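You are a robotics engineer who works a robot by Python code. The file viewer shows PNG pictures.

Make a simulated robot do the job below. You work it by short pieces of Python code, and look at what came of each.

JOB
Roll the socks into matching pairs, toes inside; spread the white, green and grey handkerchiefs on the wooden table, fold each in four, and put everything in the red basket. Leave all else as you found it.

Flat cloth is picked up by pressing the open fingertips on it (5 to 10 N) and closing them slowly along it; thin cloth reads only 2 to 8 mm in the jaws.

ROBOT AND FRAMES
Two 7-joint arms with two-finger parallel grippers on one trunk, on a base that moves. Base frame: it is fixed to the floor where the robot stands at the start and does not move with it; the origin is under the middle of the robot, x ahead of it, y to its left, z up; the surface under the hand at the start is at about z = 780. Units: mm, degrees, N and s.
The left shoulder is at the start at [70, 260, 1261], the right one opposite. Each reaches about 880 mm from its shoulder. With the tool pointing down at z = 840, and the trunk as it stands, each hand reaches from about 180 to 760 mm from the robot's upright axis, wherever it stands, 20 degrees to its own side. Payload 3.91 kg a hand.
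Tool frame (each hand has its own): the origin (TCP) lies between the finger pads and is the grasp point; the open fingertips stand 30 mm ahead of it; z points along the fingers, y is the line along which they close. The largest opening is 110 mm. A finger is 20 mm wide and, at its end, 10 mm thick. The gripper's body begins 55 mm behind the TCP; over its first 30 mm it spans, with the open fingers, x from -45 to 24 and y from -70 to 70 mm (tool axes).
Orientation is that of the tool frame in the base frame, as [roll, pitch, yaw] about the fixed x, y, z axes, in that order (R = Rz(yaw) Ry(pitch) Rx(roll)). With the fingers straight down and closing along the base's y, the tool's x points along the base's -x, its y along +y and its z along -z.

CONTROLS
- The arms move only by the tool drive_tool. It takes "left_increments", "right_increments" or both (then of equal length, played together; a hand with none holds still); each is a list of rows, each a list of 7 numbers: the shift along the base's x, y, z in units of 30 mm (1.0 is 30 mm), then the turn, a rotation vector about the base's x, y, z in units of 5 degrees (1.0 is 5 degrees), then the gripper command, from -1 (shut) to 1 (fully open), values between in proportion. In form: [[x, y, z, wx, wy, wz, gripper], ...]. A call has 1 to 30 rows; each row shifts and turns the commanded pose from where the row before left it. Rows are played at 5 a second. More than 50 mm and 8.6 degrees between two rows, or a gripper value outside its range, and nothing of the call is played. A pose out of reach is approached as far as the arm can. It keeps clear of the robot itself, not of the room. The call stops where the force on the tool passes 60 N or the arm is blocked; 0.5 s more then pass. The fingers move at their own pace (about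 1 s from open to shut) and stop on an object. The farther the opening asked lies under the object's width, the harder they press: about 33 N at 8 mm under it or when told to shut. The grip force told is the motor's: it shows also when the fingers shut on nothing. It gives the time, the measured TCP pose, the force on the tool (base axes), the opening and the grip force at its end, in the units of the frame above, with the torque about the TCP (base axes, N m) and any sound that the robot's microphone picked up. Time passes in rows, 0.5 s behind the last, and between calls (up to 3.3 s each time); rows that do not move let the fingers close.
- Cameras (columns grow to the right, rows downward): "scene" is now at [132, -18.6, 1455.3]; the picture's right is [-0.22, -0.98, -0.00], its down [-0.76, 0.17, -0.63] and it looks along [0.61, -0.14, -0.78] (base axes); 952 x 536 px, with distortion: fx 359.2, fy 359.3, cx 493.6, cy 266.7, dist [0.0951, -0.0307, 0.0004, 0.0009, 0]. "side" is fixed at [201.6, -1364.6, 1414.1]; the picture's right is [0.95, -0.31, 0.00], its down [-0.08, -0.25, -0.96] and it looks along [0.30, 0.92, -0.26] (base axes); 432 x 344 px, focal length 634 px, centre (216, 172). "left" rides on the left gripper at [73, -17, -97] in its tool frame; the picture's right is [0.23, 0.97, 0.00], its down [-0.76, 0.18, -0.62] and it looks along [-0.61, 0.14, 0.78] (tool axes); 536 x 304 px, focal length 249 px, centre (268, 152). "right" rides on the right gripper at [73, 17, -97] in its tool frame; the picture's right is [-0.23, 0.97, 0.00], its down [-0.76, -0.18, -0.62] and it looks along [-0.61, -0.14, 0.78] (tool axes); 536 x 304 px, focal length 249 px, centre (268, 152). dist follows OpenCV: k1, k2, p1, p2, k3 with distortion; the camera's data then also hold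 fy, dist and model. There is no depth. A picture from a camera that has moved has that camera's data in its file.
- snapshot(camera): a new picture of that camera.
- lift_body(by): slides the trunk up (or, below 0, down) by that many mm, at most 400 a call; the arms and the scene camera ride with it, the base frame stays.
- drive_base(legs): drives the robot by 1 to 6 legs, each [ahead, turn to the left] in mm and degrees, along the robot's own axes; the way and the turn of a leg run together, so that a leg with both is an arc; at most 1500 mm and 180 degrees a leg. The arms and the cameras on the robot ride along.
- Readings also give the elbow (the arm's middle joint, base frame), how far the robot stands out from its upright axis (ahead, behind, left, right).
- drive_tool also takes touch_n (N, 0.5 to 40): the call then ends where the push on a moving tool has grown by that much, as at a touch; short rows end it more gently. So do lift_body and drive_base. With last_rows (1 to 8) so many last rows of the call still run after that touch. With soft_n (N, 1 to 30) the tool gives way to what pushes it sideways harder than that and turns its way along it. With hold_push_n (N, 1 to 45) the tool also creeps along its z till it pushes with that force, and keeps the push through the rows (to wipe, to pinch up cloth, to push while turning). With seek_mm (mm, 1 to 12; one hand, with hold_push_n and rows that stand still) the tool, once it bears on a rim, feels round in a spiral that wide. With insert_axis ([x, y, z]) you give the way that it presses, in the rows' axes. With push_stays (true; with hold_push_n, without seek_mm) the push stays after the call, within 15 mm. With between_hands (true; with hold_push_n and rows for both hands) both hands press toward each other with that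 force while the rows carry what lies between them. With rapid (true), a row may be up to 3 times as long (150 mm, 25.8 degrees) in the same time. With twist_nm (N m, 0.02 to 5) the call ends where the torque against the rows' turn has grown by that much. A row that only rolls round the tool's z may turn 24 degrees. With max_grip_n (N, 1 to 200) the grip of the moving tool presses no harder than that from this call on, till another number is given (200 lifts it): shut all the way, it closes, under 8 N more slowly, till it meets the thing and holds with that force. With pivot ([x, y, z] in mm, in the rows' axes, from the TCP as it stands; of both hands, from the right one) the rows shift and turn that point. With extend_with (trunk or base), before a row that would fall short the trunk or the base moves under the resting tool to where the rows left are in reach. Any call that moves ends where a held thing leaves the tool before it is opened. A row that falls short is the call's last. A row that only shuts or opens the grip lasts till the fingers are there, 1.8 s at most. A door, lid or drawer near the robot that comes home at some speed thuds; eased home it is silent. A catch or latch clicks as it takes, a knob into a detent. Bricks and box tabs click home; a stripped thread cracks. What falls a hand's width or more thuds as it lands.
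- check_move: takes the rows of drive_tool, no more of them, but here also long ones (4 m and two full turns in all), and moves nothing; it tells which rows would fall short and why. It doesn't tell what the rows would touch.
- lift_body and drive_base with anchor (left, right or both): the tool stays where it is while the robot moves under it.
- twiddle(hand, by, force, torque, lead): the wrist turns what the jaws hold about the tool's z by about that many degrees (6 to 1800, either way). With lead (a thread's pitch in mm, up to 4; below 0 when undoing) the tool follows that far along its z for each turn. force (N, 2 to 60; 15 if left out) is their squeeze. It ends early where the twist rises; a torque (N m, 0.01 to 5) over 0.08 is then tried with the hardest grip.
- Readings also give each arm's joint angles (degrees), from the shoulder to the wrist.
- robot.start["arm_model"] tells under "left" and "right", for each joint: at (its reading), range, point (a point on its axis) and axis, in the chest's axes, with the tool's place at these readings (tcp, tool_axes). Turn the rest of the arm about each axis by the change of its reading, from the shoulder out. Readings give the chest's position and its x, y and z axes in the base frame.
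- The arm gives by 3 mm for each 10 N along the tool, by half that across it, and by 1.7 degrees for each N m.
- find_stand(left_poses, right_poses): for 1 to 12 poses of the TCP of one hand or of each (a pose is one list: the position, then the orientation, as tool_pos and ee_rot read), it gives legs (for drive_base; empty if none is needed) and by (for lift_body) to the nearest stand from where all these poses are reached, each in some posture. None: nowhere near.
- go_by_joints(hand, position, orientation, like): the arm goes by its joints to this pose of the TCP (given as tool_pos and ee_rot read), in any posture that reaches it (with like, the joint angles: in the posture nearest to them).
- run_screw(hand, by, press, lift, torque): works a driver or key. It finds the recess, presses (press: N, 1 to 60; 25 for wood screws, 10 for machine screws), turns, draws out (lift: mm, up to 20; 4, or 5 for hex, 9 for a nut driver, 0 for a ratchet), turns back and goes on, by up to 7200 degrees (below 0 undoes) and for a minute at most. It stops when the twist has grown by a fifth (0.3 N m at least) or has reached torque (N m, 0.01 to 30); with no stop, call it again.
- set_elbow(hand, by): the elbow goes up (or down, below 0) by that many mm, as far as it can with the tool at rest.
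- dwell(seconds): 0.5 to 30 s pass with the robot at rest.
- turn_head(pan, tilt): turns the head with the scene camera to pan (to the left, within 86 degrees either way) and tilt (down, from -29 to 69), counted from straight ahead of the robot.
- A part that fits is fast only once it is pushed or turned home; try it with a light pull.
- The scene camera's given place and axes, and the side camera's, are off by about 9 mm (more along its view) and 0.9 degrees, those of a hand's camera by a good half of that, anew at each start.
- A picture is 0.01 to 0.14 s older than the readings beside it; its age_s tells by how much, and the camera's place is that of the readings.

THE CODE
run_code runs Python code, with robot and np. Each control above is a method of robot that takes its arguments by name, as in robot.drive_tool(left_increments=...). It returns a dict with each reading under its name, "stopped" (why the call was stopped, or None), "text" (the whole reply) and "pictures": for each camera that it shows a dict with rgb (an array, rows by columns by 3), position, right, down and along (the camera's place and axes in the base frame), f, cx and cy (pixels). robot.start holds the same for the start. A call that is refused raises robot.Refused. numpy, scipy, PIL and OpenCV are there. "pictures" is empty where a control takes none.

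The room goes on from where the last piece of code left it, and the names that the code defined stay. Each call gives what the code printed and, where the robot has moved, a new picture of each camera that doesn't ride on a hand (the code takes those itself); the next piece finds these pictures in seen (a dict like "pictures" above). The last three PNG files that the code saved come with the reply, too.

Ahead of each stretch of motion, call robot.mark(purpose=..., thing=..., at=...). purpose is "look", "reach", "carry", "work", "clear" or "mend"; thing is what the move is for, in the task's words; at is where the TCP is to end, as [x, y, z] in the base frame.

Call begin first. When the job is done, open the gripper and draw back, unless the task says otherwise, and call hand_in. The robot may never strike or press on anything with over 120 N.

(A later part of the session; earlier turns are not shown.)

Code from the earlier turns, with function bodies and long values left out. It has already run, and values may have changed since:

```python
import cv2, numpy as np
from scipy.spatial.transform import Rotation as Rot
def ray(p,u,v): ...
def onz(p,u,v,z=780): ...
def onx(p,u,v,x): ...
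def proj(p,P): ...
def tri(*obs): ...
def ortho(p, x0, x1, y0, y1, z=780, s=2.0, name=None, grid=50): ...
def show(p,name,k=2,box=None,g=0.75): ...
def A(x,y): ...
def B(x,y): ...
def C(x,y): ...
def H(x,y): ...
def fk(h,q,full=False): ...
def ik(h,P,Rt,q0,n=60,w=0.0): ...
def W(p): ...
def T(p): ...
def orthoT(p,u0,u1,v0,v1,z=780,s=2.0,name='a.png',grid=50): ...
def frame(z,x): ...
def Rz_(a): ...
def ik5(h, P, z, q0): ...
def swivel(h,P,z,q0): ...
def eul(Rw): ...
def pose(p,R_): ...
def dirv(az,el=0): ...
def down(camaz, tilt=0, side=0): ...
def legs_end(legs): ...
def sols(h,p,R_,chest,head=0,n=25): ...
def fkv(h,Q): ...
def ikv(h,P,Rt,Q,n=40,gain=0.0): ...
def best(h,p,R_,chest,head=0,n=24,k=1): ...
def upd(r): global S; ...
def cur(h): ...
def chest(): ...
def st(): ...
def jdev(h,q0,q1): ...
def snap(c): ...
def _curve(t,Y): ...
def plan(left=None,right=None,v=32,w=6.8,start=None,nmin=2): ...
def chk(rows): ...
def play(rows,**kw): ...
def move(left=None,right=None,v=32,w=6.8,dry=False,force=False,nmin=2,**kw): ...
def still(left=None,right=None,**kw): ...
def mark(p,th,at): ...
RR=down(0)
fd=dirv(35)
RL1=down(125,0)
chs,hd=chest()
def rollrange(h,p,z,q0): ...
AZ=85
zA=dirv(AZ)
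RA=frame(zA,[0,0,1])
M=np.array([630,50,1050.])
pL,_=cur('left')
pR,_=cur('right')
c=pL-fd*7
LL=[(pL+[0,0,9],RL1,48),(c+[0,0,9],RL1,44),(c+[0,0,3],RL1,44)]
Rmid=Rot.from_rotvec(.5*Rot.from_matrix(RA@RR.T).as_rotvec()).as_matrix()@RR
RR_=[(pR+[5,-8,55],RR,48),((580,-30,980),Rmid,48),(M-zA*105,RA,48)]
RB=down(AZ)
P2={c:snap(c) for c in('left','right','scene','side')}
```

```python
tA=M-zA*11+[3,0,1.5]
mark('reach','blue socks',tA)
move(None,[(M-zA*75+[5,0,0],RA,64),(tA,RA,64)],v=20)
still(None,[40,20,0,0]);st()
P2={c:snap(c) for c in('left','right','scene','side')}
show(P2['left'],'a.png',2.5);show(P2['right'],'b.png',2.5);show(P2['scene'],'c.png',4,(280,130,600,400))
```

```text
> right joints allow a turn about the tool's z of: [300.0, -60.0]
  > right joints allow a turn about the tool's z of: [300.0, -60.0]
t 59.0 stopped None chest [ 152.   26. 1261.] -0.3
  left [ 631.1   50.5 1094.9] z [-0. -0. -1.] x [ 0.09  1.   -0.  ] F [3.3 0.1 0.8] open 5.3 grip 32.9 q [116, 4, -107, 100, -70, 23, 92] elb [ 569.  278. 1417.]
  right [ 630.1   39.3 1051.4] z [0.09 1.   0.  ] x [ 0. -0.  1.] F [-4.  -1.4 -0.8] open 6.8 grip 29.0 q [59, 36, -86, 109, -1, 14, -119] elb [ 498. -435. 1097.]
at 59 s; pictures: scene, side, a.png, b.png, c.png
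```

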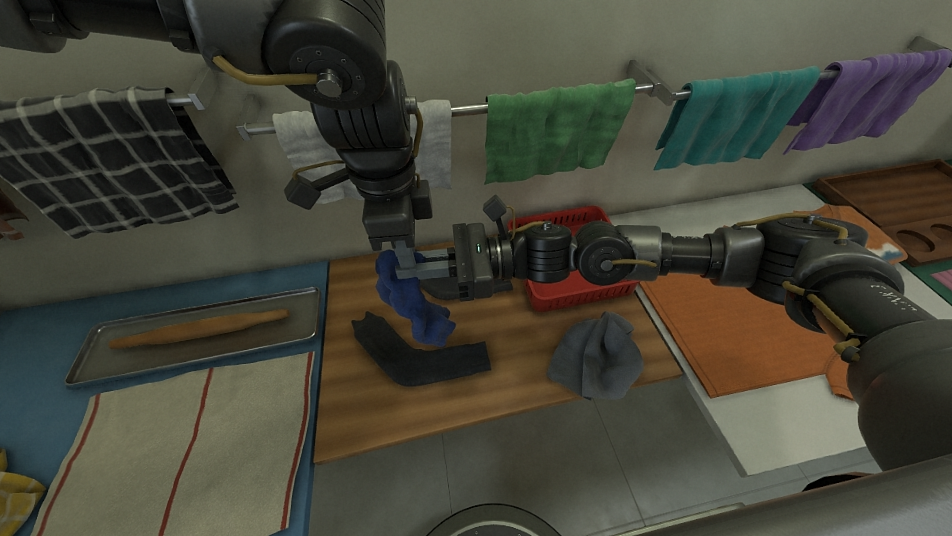

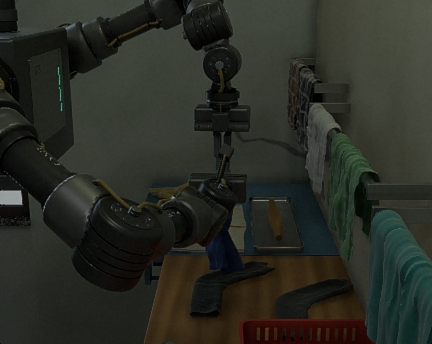

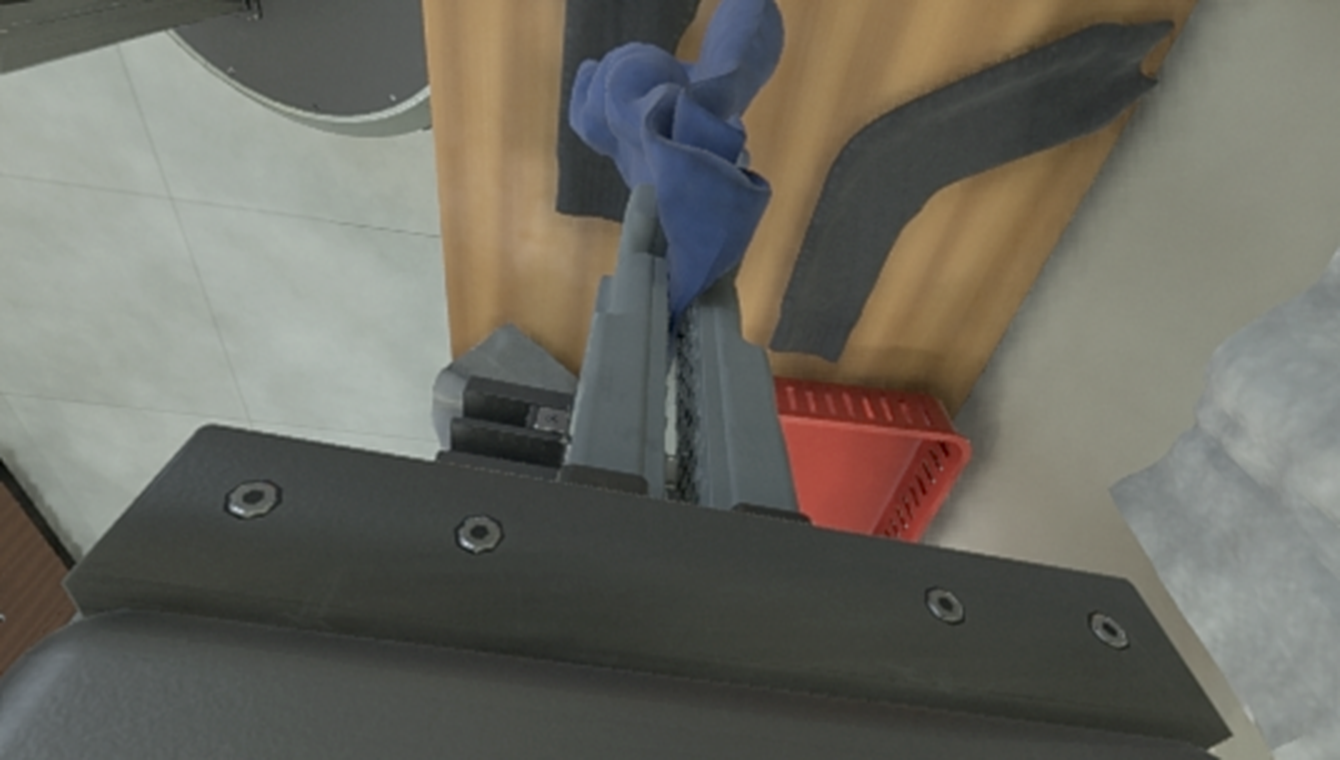

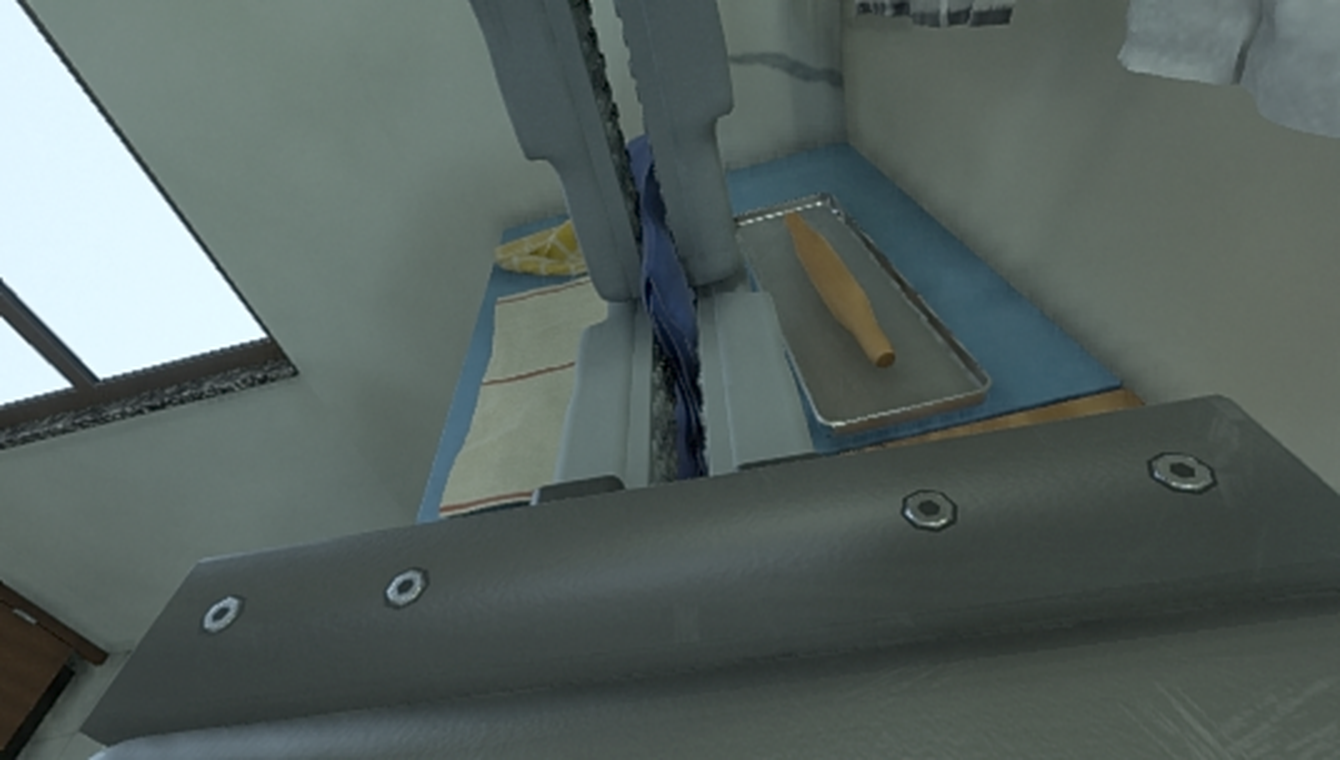

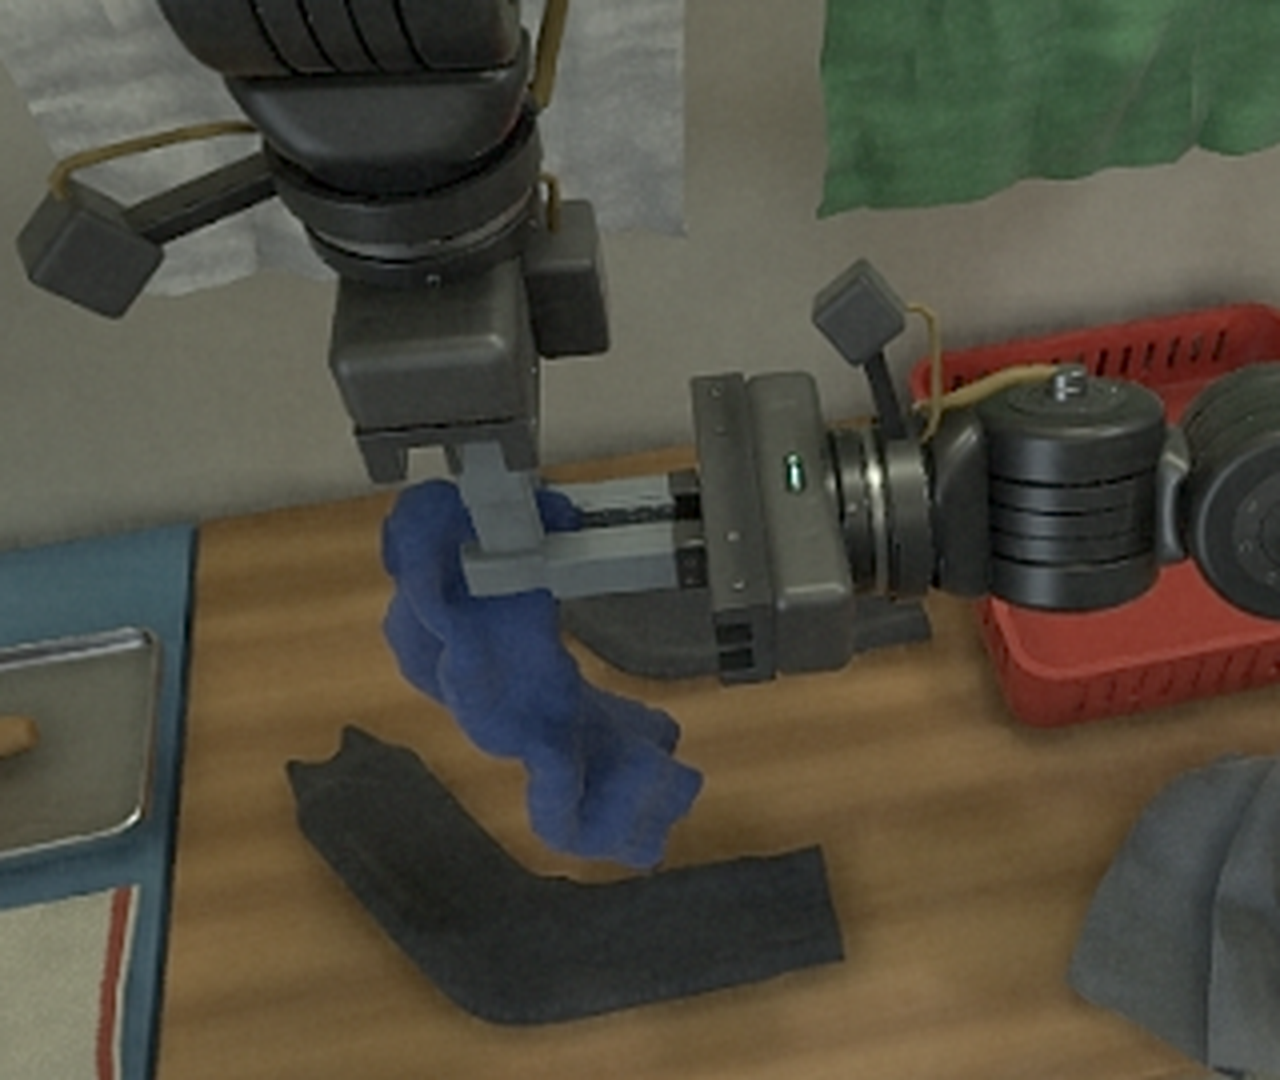

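```python
def rot(ax,a):return Rot.from_rotvec(np.array(ax,float)/np.linalg.norm(ax)*np.radians(a)).as_matrix()
pA,_=cur('right');pA=np.array([632,39,1051.5]);yA=np.cross(zA,[0,0,1])  # yA points away from the robot
RBar=frame(dirv(-95,5),[0,0,-1])
def ring(ang,r,ax=0):  # ang 0 = below, 90 = far side, 180 = top, 270 = near side
    a=np.radians(ang);return pA+zA*ax+r*(np.sin(a)*yA-np.cos(a)*np.array([0,0,1.]))
mark('clear','blue socks',ring(-60,85,100))
still([18,30],None)
pL,_=cur('left')
Rm=Rot.from_rotvec(.45*Rot.from_matrix(RBar@RB.T).as_rotvec()).as_matrix()@RB
LL=[(pL+[0,12,30],RB,30),(ring(-130,80,105),Rm,14),(ring(-65,85,105),RBar,0)]
RR_=[(pA,RA,0),(pA,rot(zA,50)@RA,0),(pA,rot(zA,140)@RA,0)]
mark('work','blue socks',pA)
move(LL,RR_,w=6);st()
P2={c:snap(c) for c in('left','right','scene','side')}
show(P2['left'],'a.png',2.5);show(P2['right'],'b.png',2.5);show(P2['scene'],'c.png',4,(280,130,600,400))
```

```text
> left joints allow a turn about the tool's z of: [280.0, -80.0]
  > left joints allow a turn about the tool's z of: [240.0, -120.0]
  > right joints allow a turn about the tool's z of: [160.0, -200.0]
t 65.6 stopped None chest [ 152.   27. 1259.] -0.3
  left [ 564.4  150.4 1015.2] z [-0.09 -0.99  0.08] x [-0.   -0.08 -1.  ] F [ 0.5 -0.5  0.6] open 0.0 grip 26.1 q [60, 55, -100, 111, 8, 41, 57] elb [ 432.  577. 1133.]
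  right [ 632.1   39.5 1051.1] z [ 0.09  1.   -0.  ] x [ 0.64 -0.06 -0.77] F [-0.4 -1.2 -0.7] open 6.8 grip 28.9 q [49, 34, -68, 109, -16, 13, 17] elb [ 475. -425. 1052.]
at 66 s; pictures: scene, side, a.png, b.png, c.png
```

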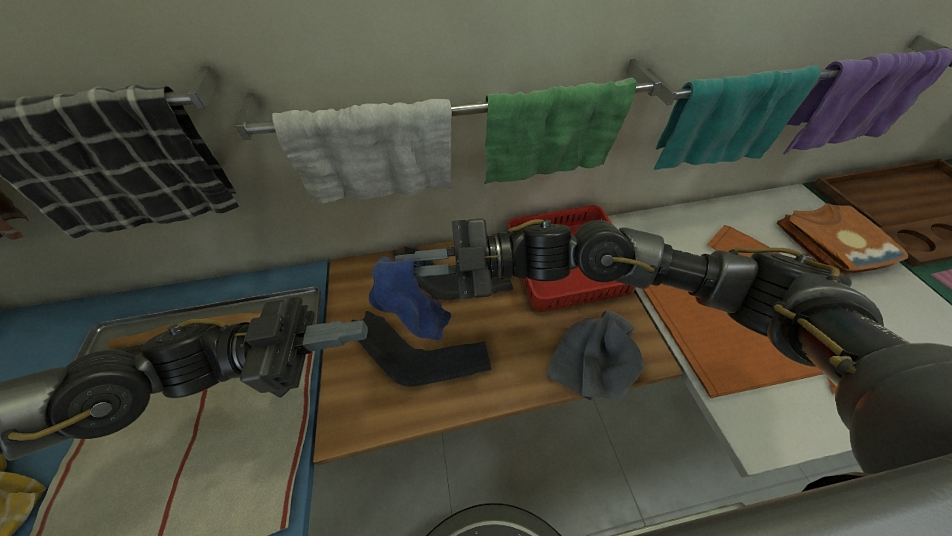

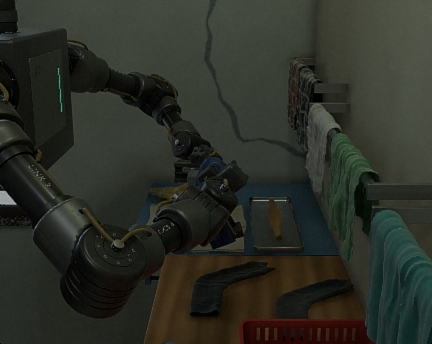

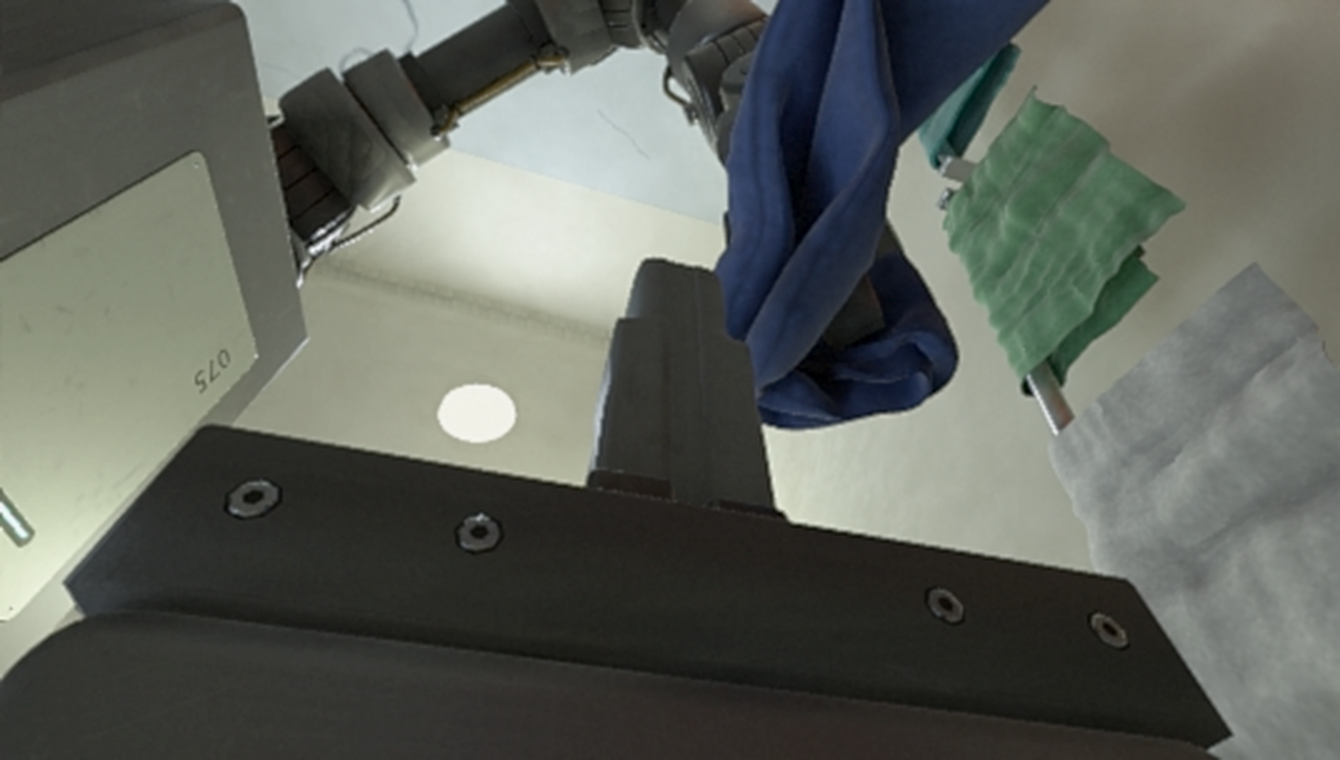

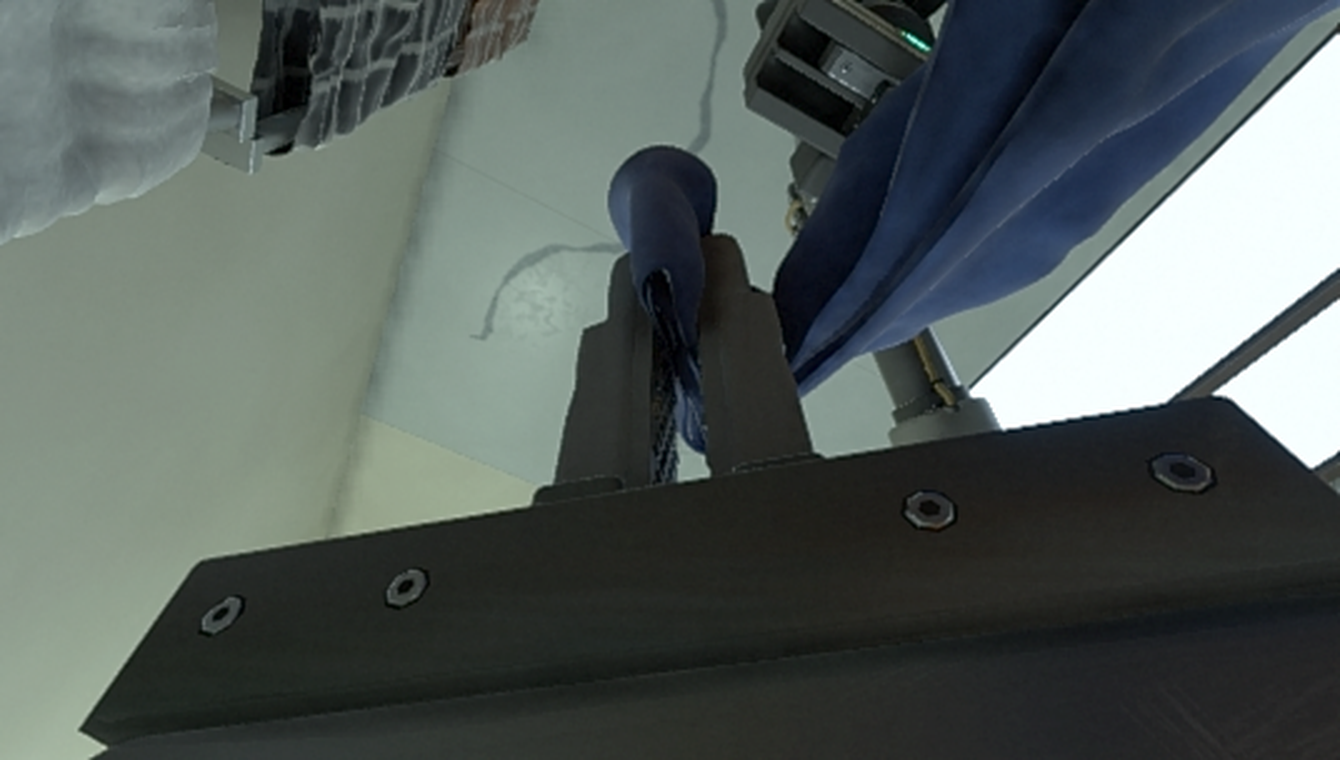

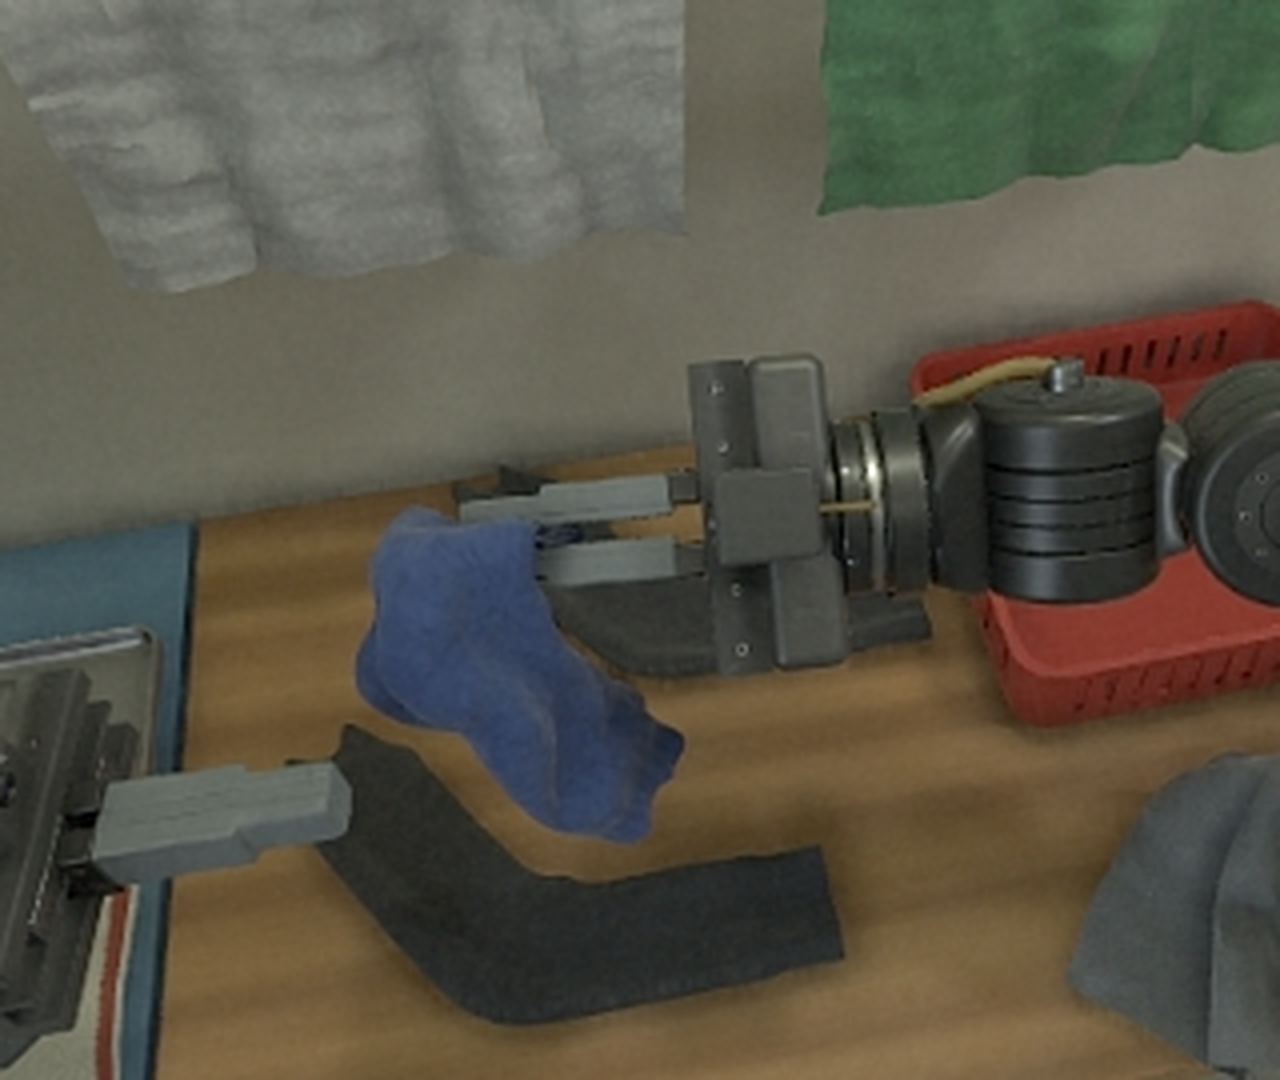

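```python
def Apose(roll,el):
    z=dirv(AZ,el);return rot(z,roll)@frame(z,[0,0,1])
mark('work','blue socks',pA)
move(None,[(pA,Apose(150,22),0),(pA,Apose(250,22),0)],w=6);st()
def look(cams=('left','right'),box=(280,130,600,400)):
    global P2
    P2={c:snap(c) for c in('left','right','scene','side')}
    show(P2[cams[0]],'a.png',2.2 if cams[0]!='side' else 3);show(P2[cams[1]],'b.png',2.2 if cams[1]!='side' else 3)
    if box:show(P2['scene'],'c.png',1200/(box[2]-box[0]),box)
look()
```

```text
> right joints allow a turn about the tool's z of: [70.0, -310.0]
t 70.2 stopped None chest [ 152.   27. 1260.] -0.3
  left [ 564.2  150.5 1015.7] z [-0.09 -0.99  0.08] x [-0.   -0.08 -1.  ] F [ 0.5 -0.3  0.7] open 0.0 grip 25.4 q [60, 55, -100, 111, 8, 41, 57] elb [ 432.  577. 1134.]
  right [ 632.4   38.8 1051.8] z [0.09 0.92 0.38] x [-0.92  0.22 -0.32] F [-0.5 -1.5 -1.3] open 6.8 grip 29.2 q [29, 24, -47, 99, -21, 31, 113] elb [ 411. -365.  960.]
at 70 s; pictures: scene, side, a.png, b.png, c.png
```

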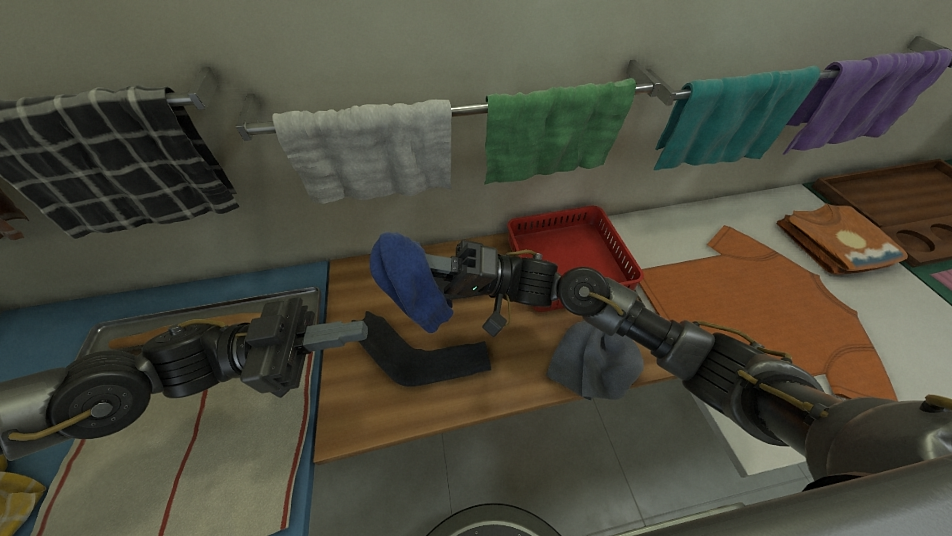

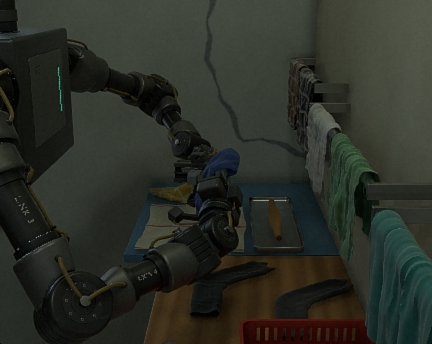

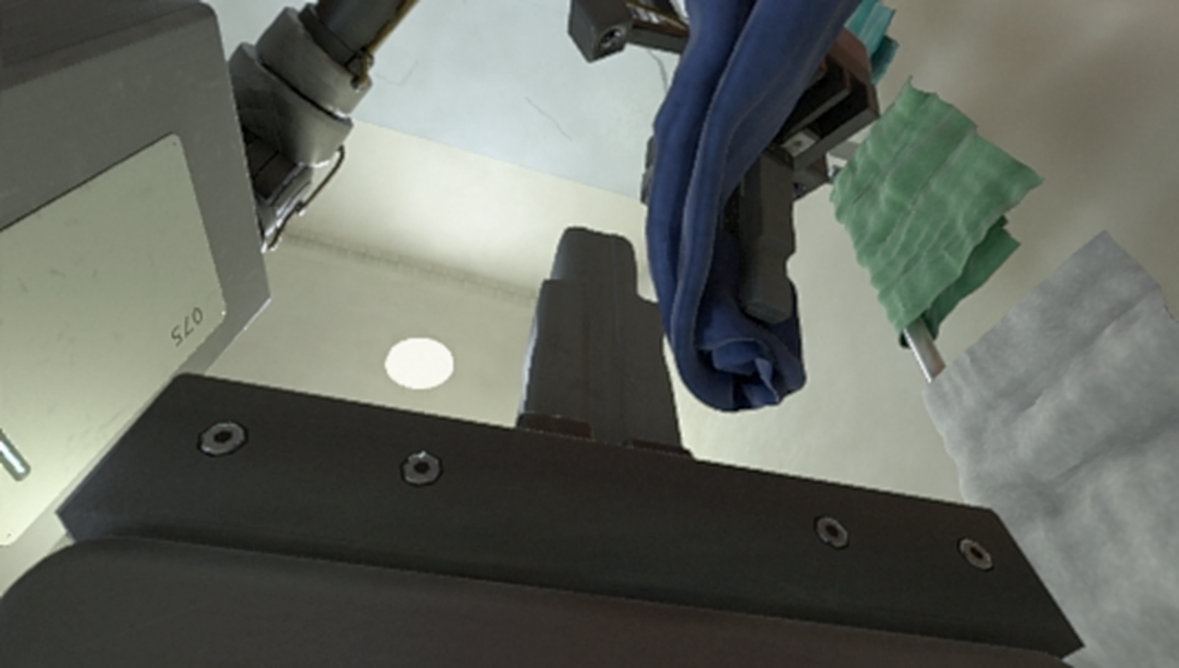

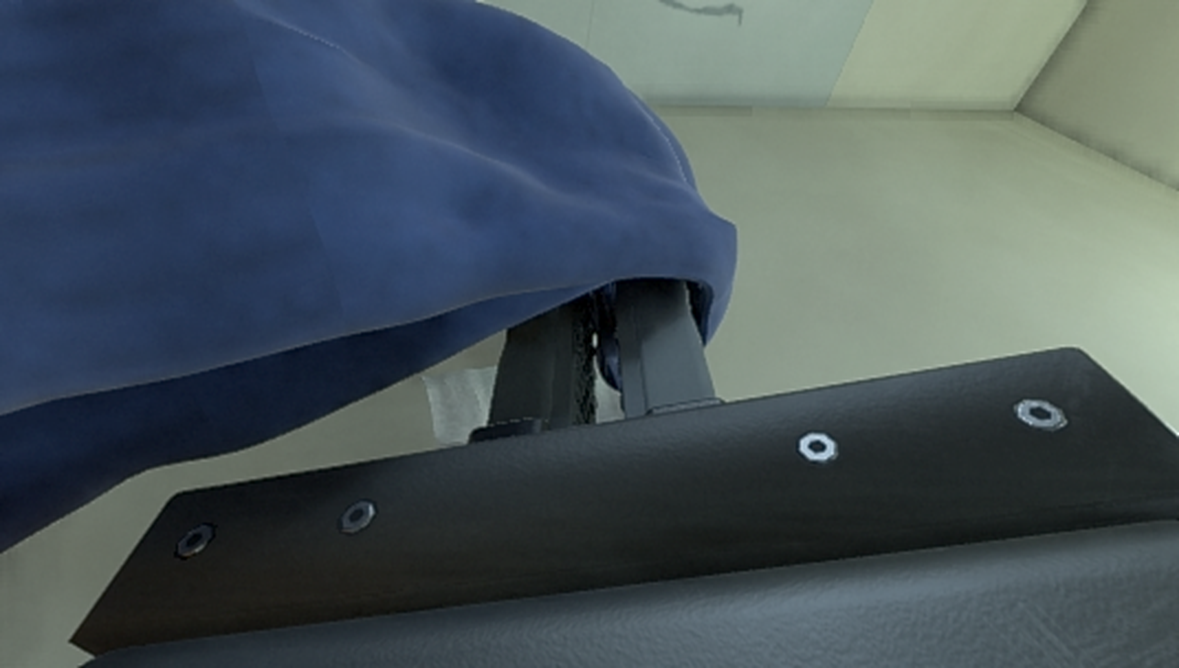

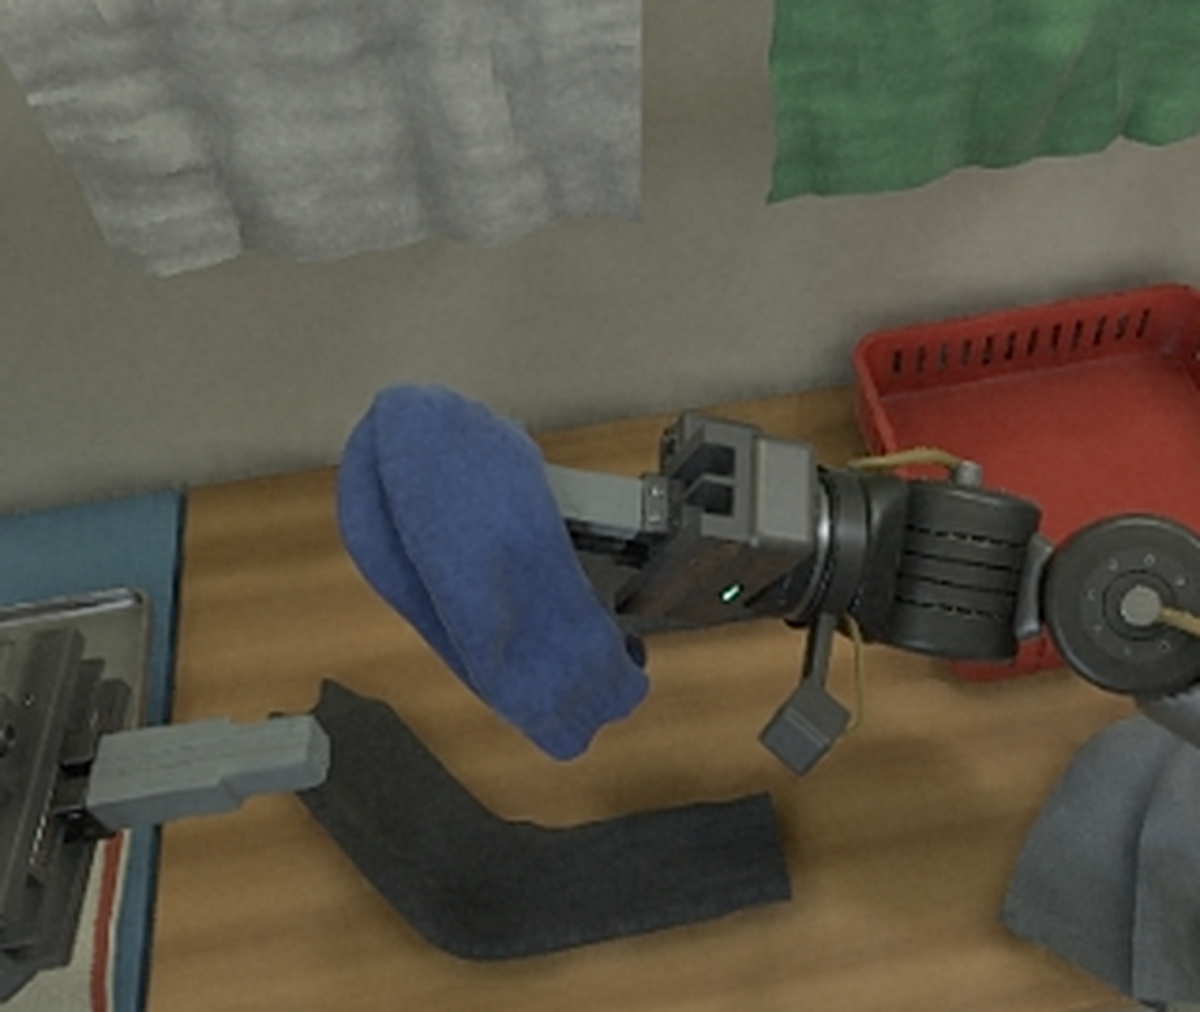

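```python
def TP(p):
    q=dict(p)
    for k in('position','right','down','along'):q[k]=T(p[k])
    return q
sc=TP(P2['scene'])
def c2(x,y,box=(280,130,600,400)):k=1200/(box[2]-box[0]);return box[0]+(x+.5)/k-.5,box[1]+(y+.5)/k-.5
for xy in[(570,757),(648,685),(340,510),(385,390),(545,465),(645,490)]:print(xy,onx(sc,*c2(*xy),615).round())
print(proj(sc,[cur('left')[0]+30*cur('left')[1][:,2]]),c2(322,748))
EL=12;zE=dirv(AZ,EL);upE=np.cross(yA,zE);print(upE)
def ring(ang,r,ax=0):
    a=np.radians(ang);return pA+zE*ax+r*(np.sin(a)*yA-np.cos(a)*upE)
RBar=frame(dirv(-95,0),[0,0,-1])
LL=[(ring(-62,78,22),RBar,0)]+[(ring(a,66,16),RBar,0) for a in(-30,0,30,60,90,120,150,180)]+[(ring(210,70,16),RBar,0),(ring(232,95,16),RBar,0)]
RR_=[(pA,Apose(250,EL),0)]*len(LL)
rows,tr=move(LL,RR_,v=20,dry=True)
```

```text
(570, 757) [615.  45. 877.]
(648, 685) [615.   3. 927.]
(340, 510) [ 615.   99. 1080.]
(385, 390) [ 615.   71. 1135.]
(545, 465) [ 615.   27. 1086.]
(645, 490) [ 615.   -8. 1063.]
[[366.70793396 326.91966398]] (365.5, 329.1)
[-0.0181207  -0.20712052  0.9781476 ]
rows 22 every row is in reach
at 72 s; pictures: scene, side
```

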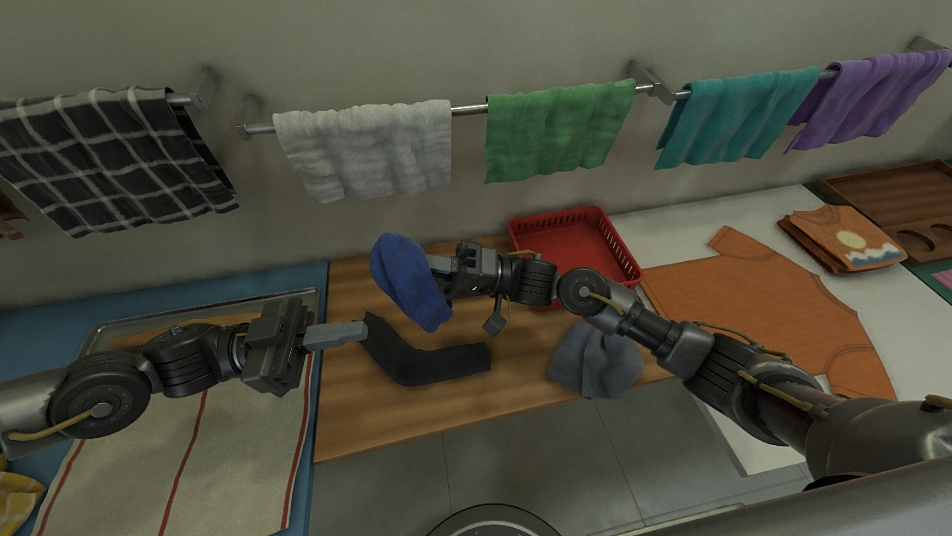

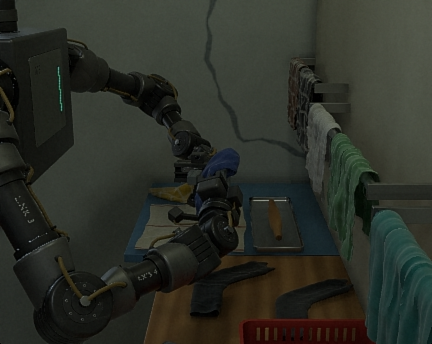

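```python
EL=6;zE=dirv(AZ,EL);upE=np.cross(yA,zE)
RBar=frame(dirv(-95,3),[0,0,-1])
LL=[(ring(-66,72,14),RBar,0),(ring(-35,60,5),RBar,0)]+[(ring(a,56,6),RBar,0) for a in(0,30,60,90,120,145)]
RR_=[(pA,Apose(250,EL),0)]*len(LL)
mark('work','blue socks',LL[-1][0])
move(LL,RR_,v=16);st();look()
```

```text
> left joints allow a turn about the tool's z of: [260.0, -110.0]
  > right joints allow a turn about the tool's z of: [60.0, -310.0]
t 76.5 stopped None chest [ 152.   27. 1260.] -0.3
  left [ 664.2   37.5 1097.8] z [-0.09 -0.99  0.06] x [-0.01 -0.06 -1.  ] F [ 0.7 -0.1  0.5] open 0.0 grip 25.6 q [69, 37, -90, 100, 2, 33, 70] elb [ 524.  488. 1147.]
  right [ 631.2   39.  1051.2] z [0.09 0.99 0.11] x [-0.93  0.12 -0.34] F [-0.6 -1.3 -0.9] open 6.8 grip 29.0 q [36, 28, -49, 106, -29, 16, 119] elb [ 438. -393.  992.]
at 77 s; pictures: scene, side, a.png, b.png, c.png
```

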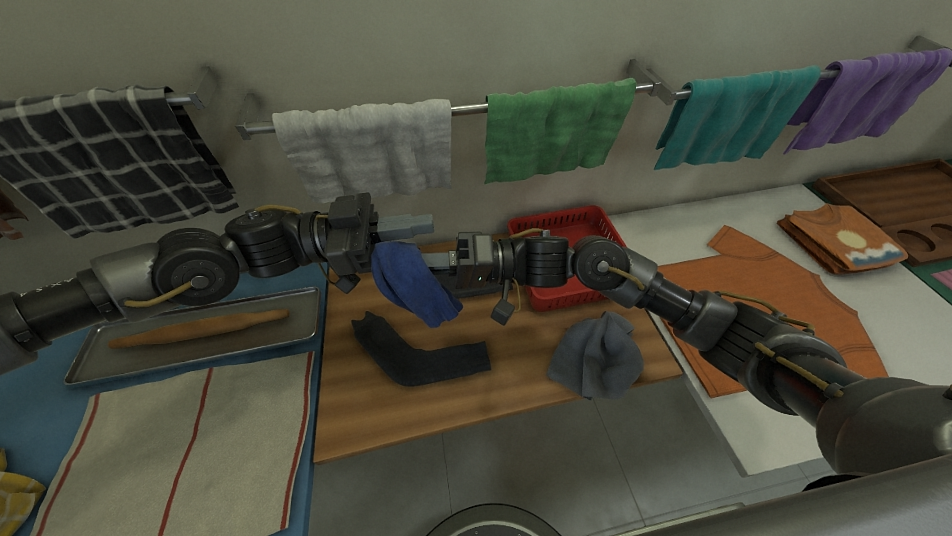

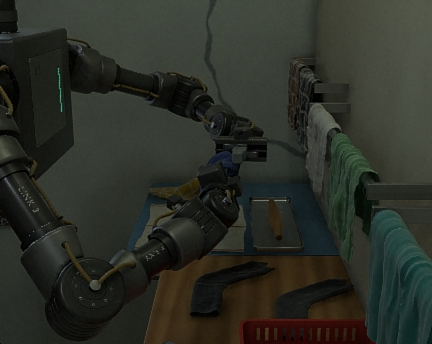

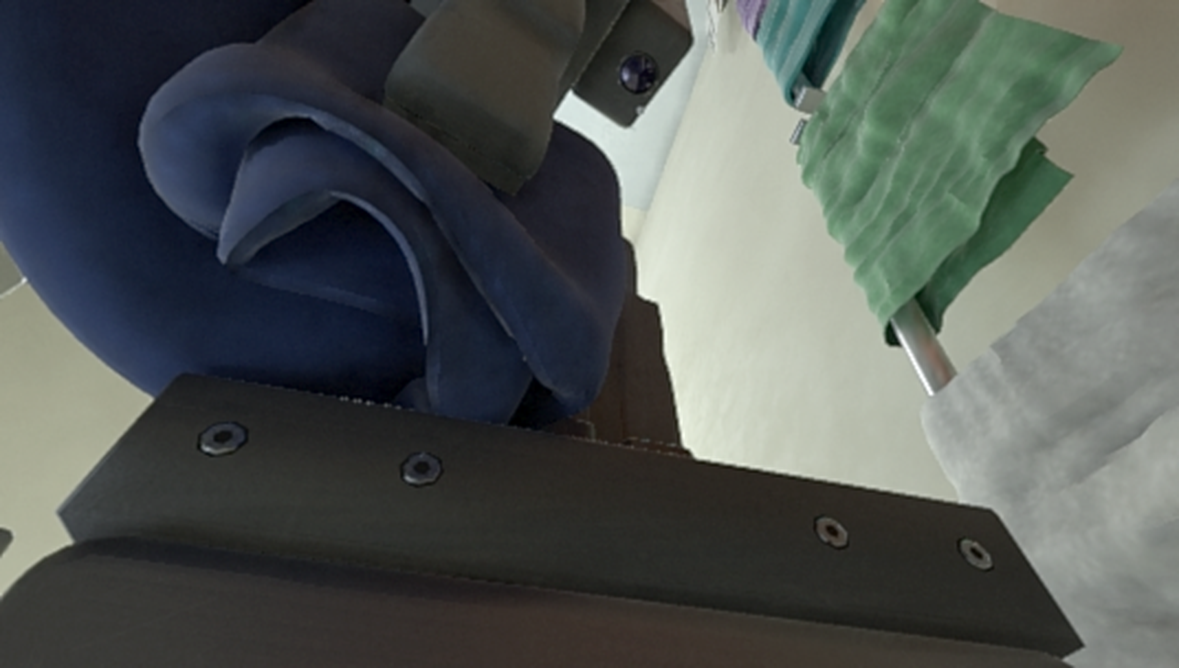

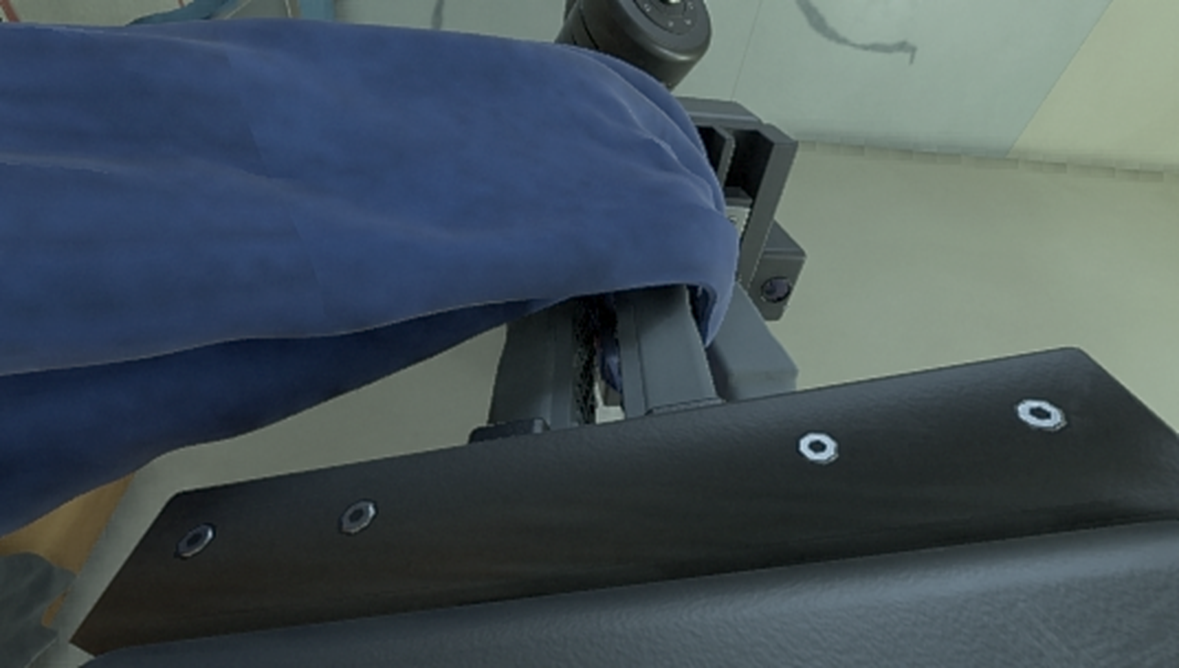

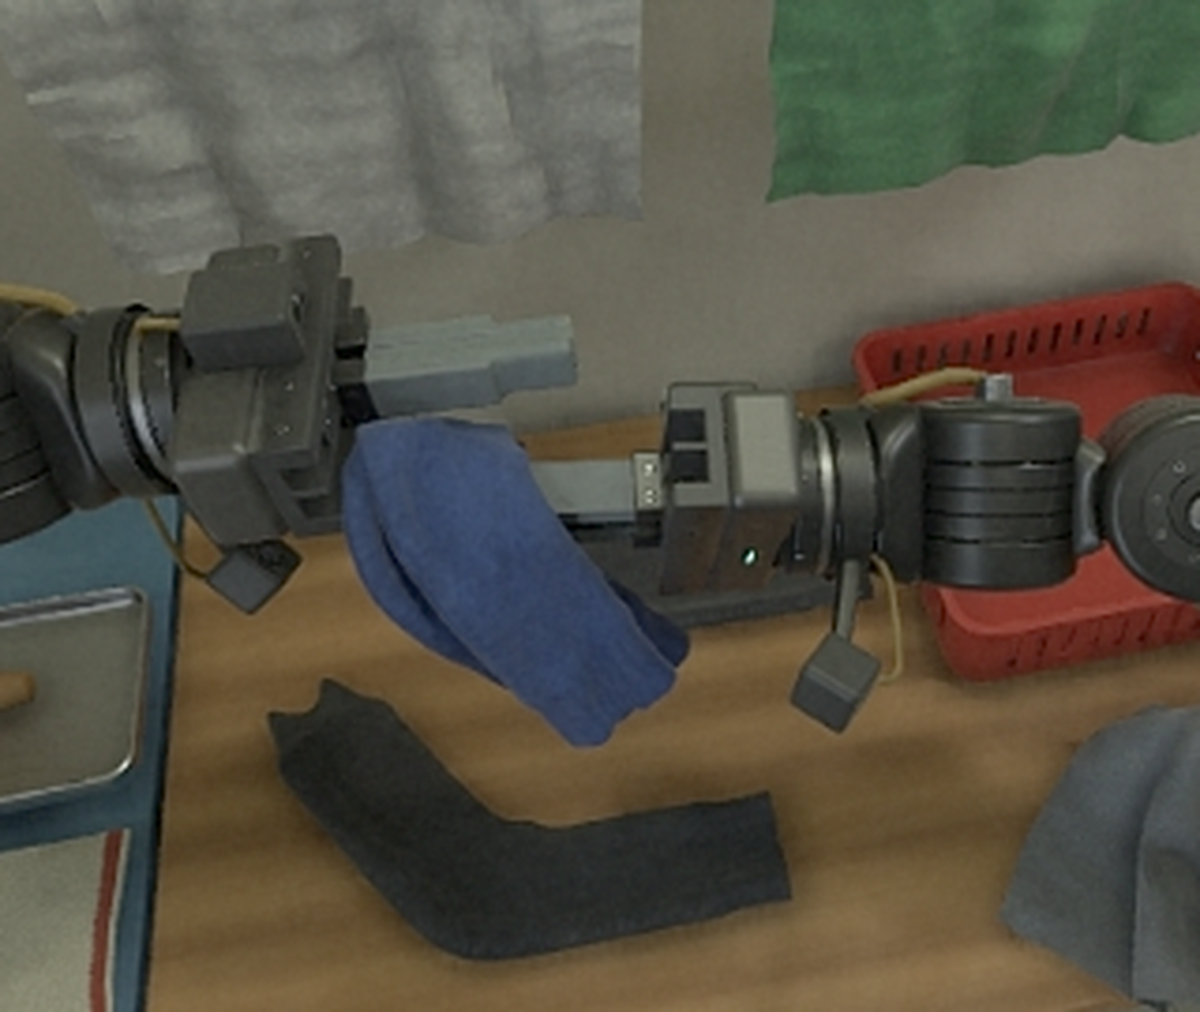

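```python
sc=TP(P2['scene'])
for xy in[(590,745),(680,680),(688,640),(345,480),(520,440)]:print(xy,onx(sc,*c2(*xy),615).round())
pL,_=cur('left');pA=np.array([632,39,1096.])
RC=frame(dirv(-95,15),[0,0,-1])
cu=np.array([618,22,975.]);pre=cu-RC[:,2]*105
mark('mend','blue socks',pre)
move([(pL+[5,85,0],RBar,20),((650,150,1030),RBar,60),(pre,RC,76)],[(pA+[0,0,-45],None,0),(pA+[0,0,-15],None,0),(pA,Apose(250,6),0)],v=28);st();look()
```

```text
(590, 745) [615.  35. 884.]
(680, 680) [615. -11. 925.]
(688, 640) [615. -17. 956.]
(345, 480) [ 615.   94. 1095.]
(520, 440) [ 615.   33. 1101.]
  > left joints allow a turn about the tool's z of: [270.0, -160.0]
  > right joints allow a turn about the tool's z of: [50.0, -310.0]
t 78.9 stopped None chest [ 152.   27. 1260.] -0.3
  left [626.5 122.9 948.1] z [-0.08 -0.96  0.26] x [-0.02 -0.25 -0.97] F [ 0.7 -0.1  0.4] open 75.6 grip 0.1 q [48, 39, -92, 84, 17, 58, 60] elb [ 456.  501. 1050.]
  right [ 631.9   39.5 1095.7] z [0.08 0.99 0.1 ] x [-0.93  0.12 -0.34] F [-0.8 -1.3 -1. ] open 6.8 grip 28.4 q [40, 29, -48, 110, -29, 13, 125] elb [ 454. -397. 1009.]
at 79 s; pictures: scene, side, a.png, b.png, c.png
```

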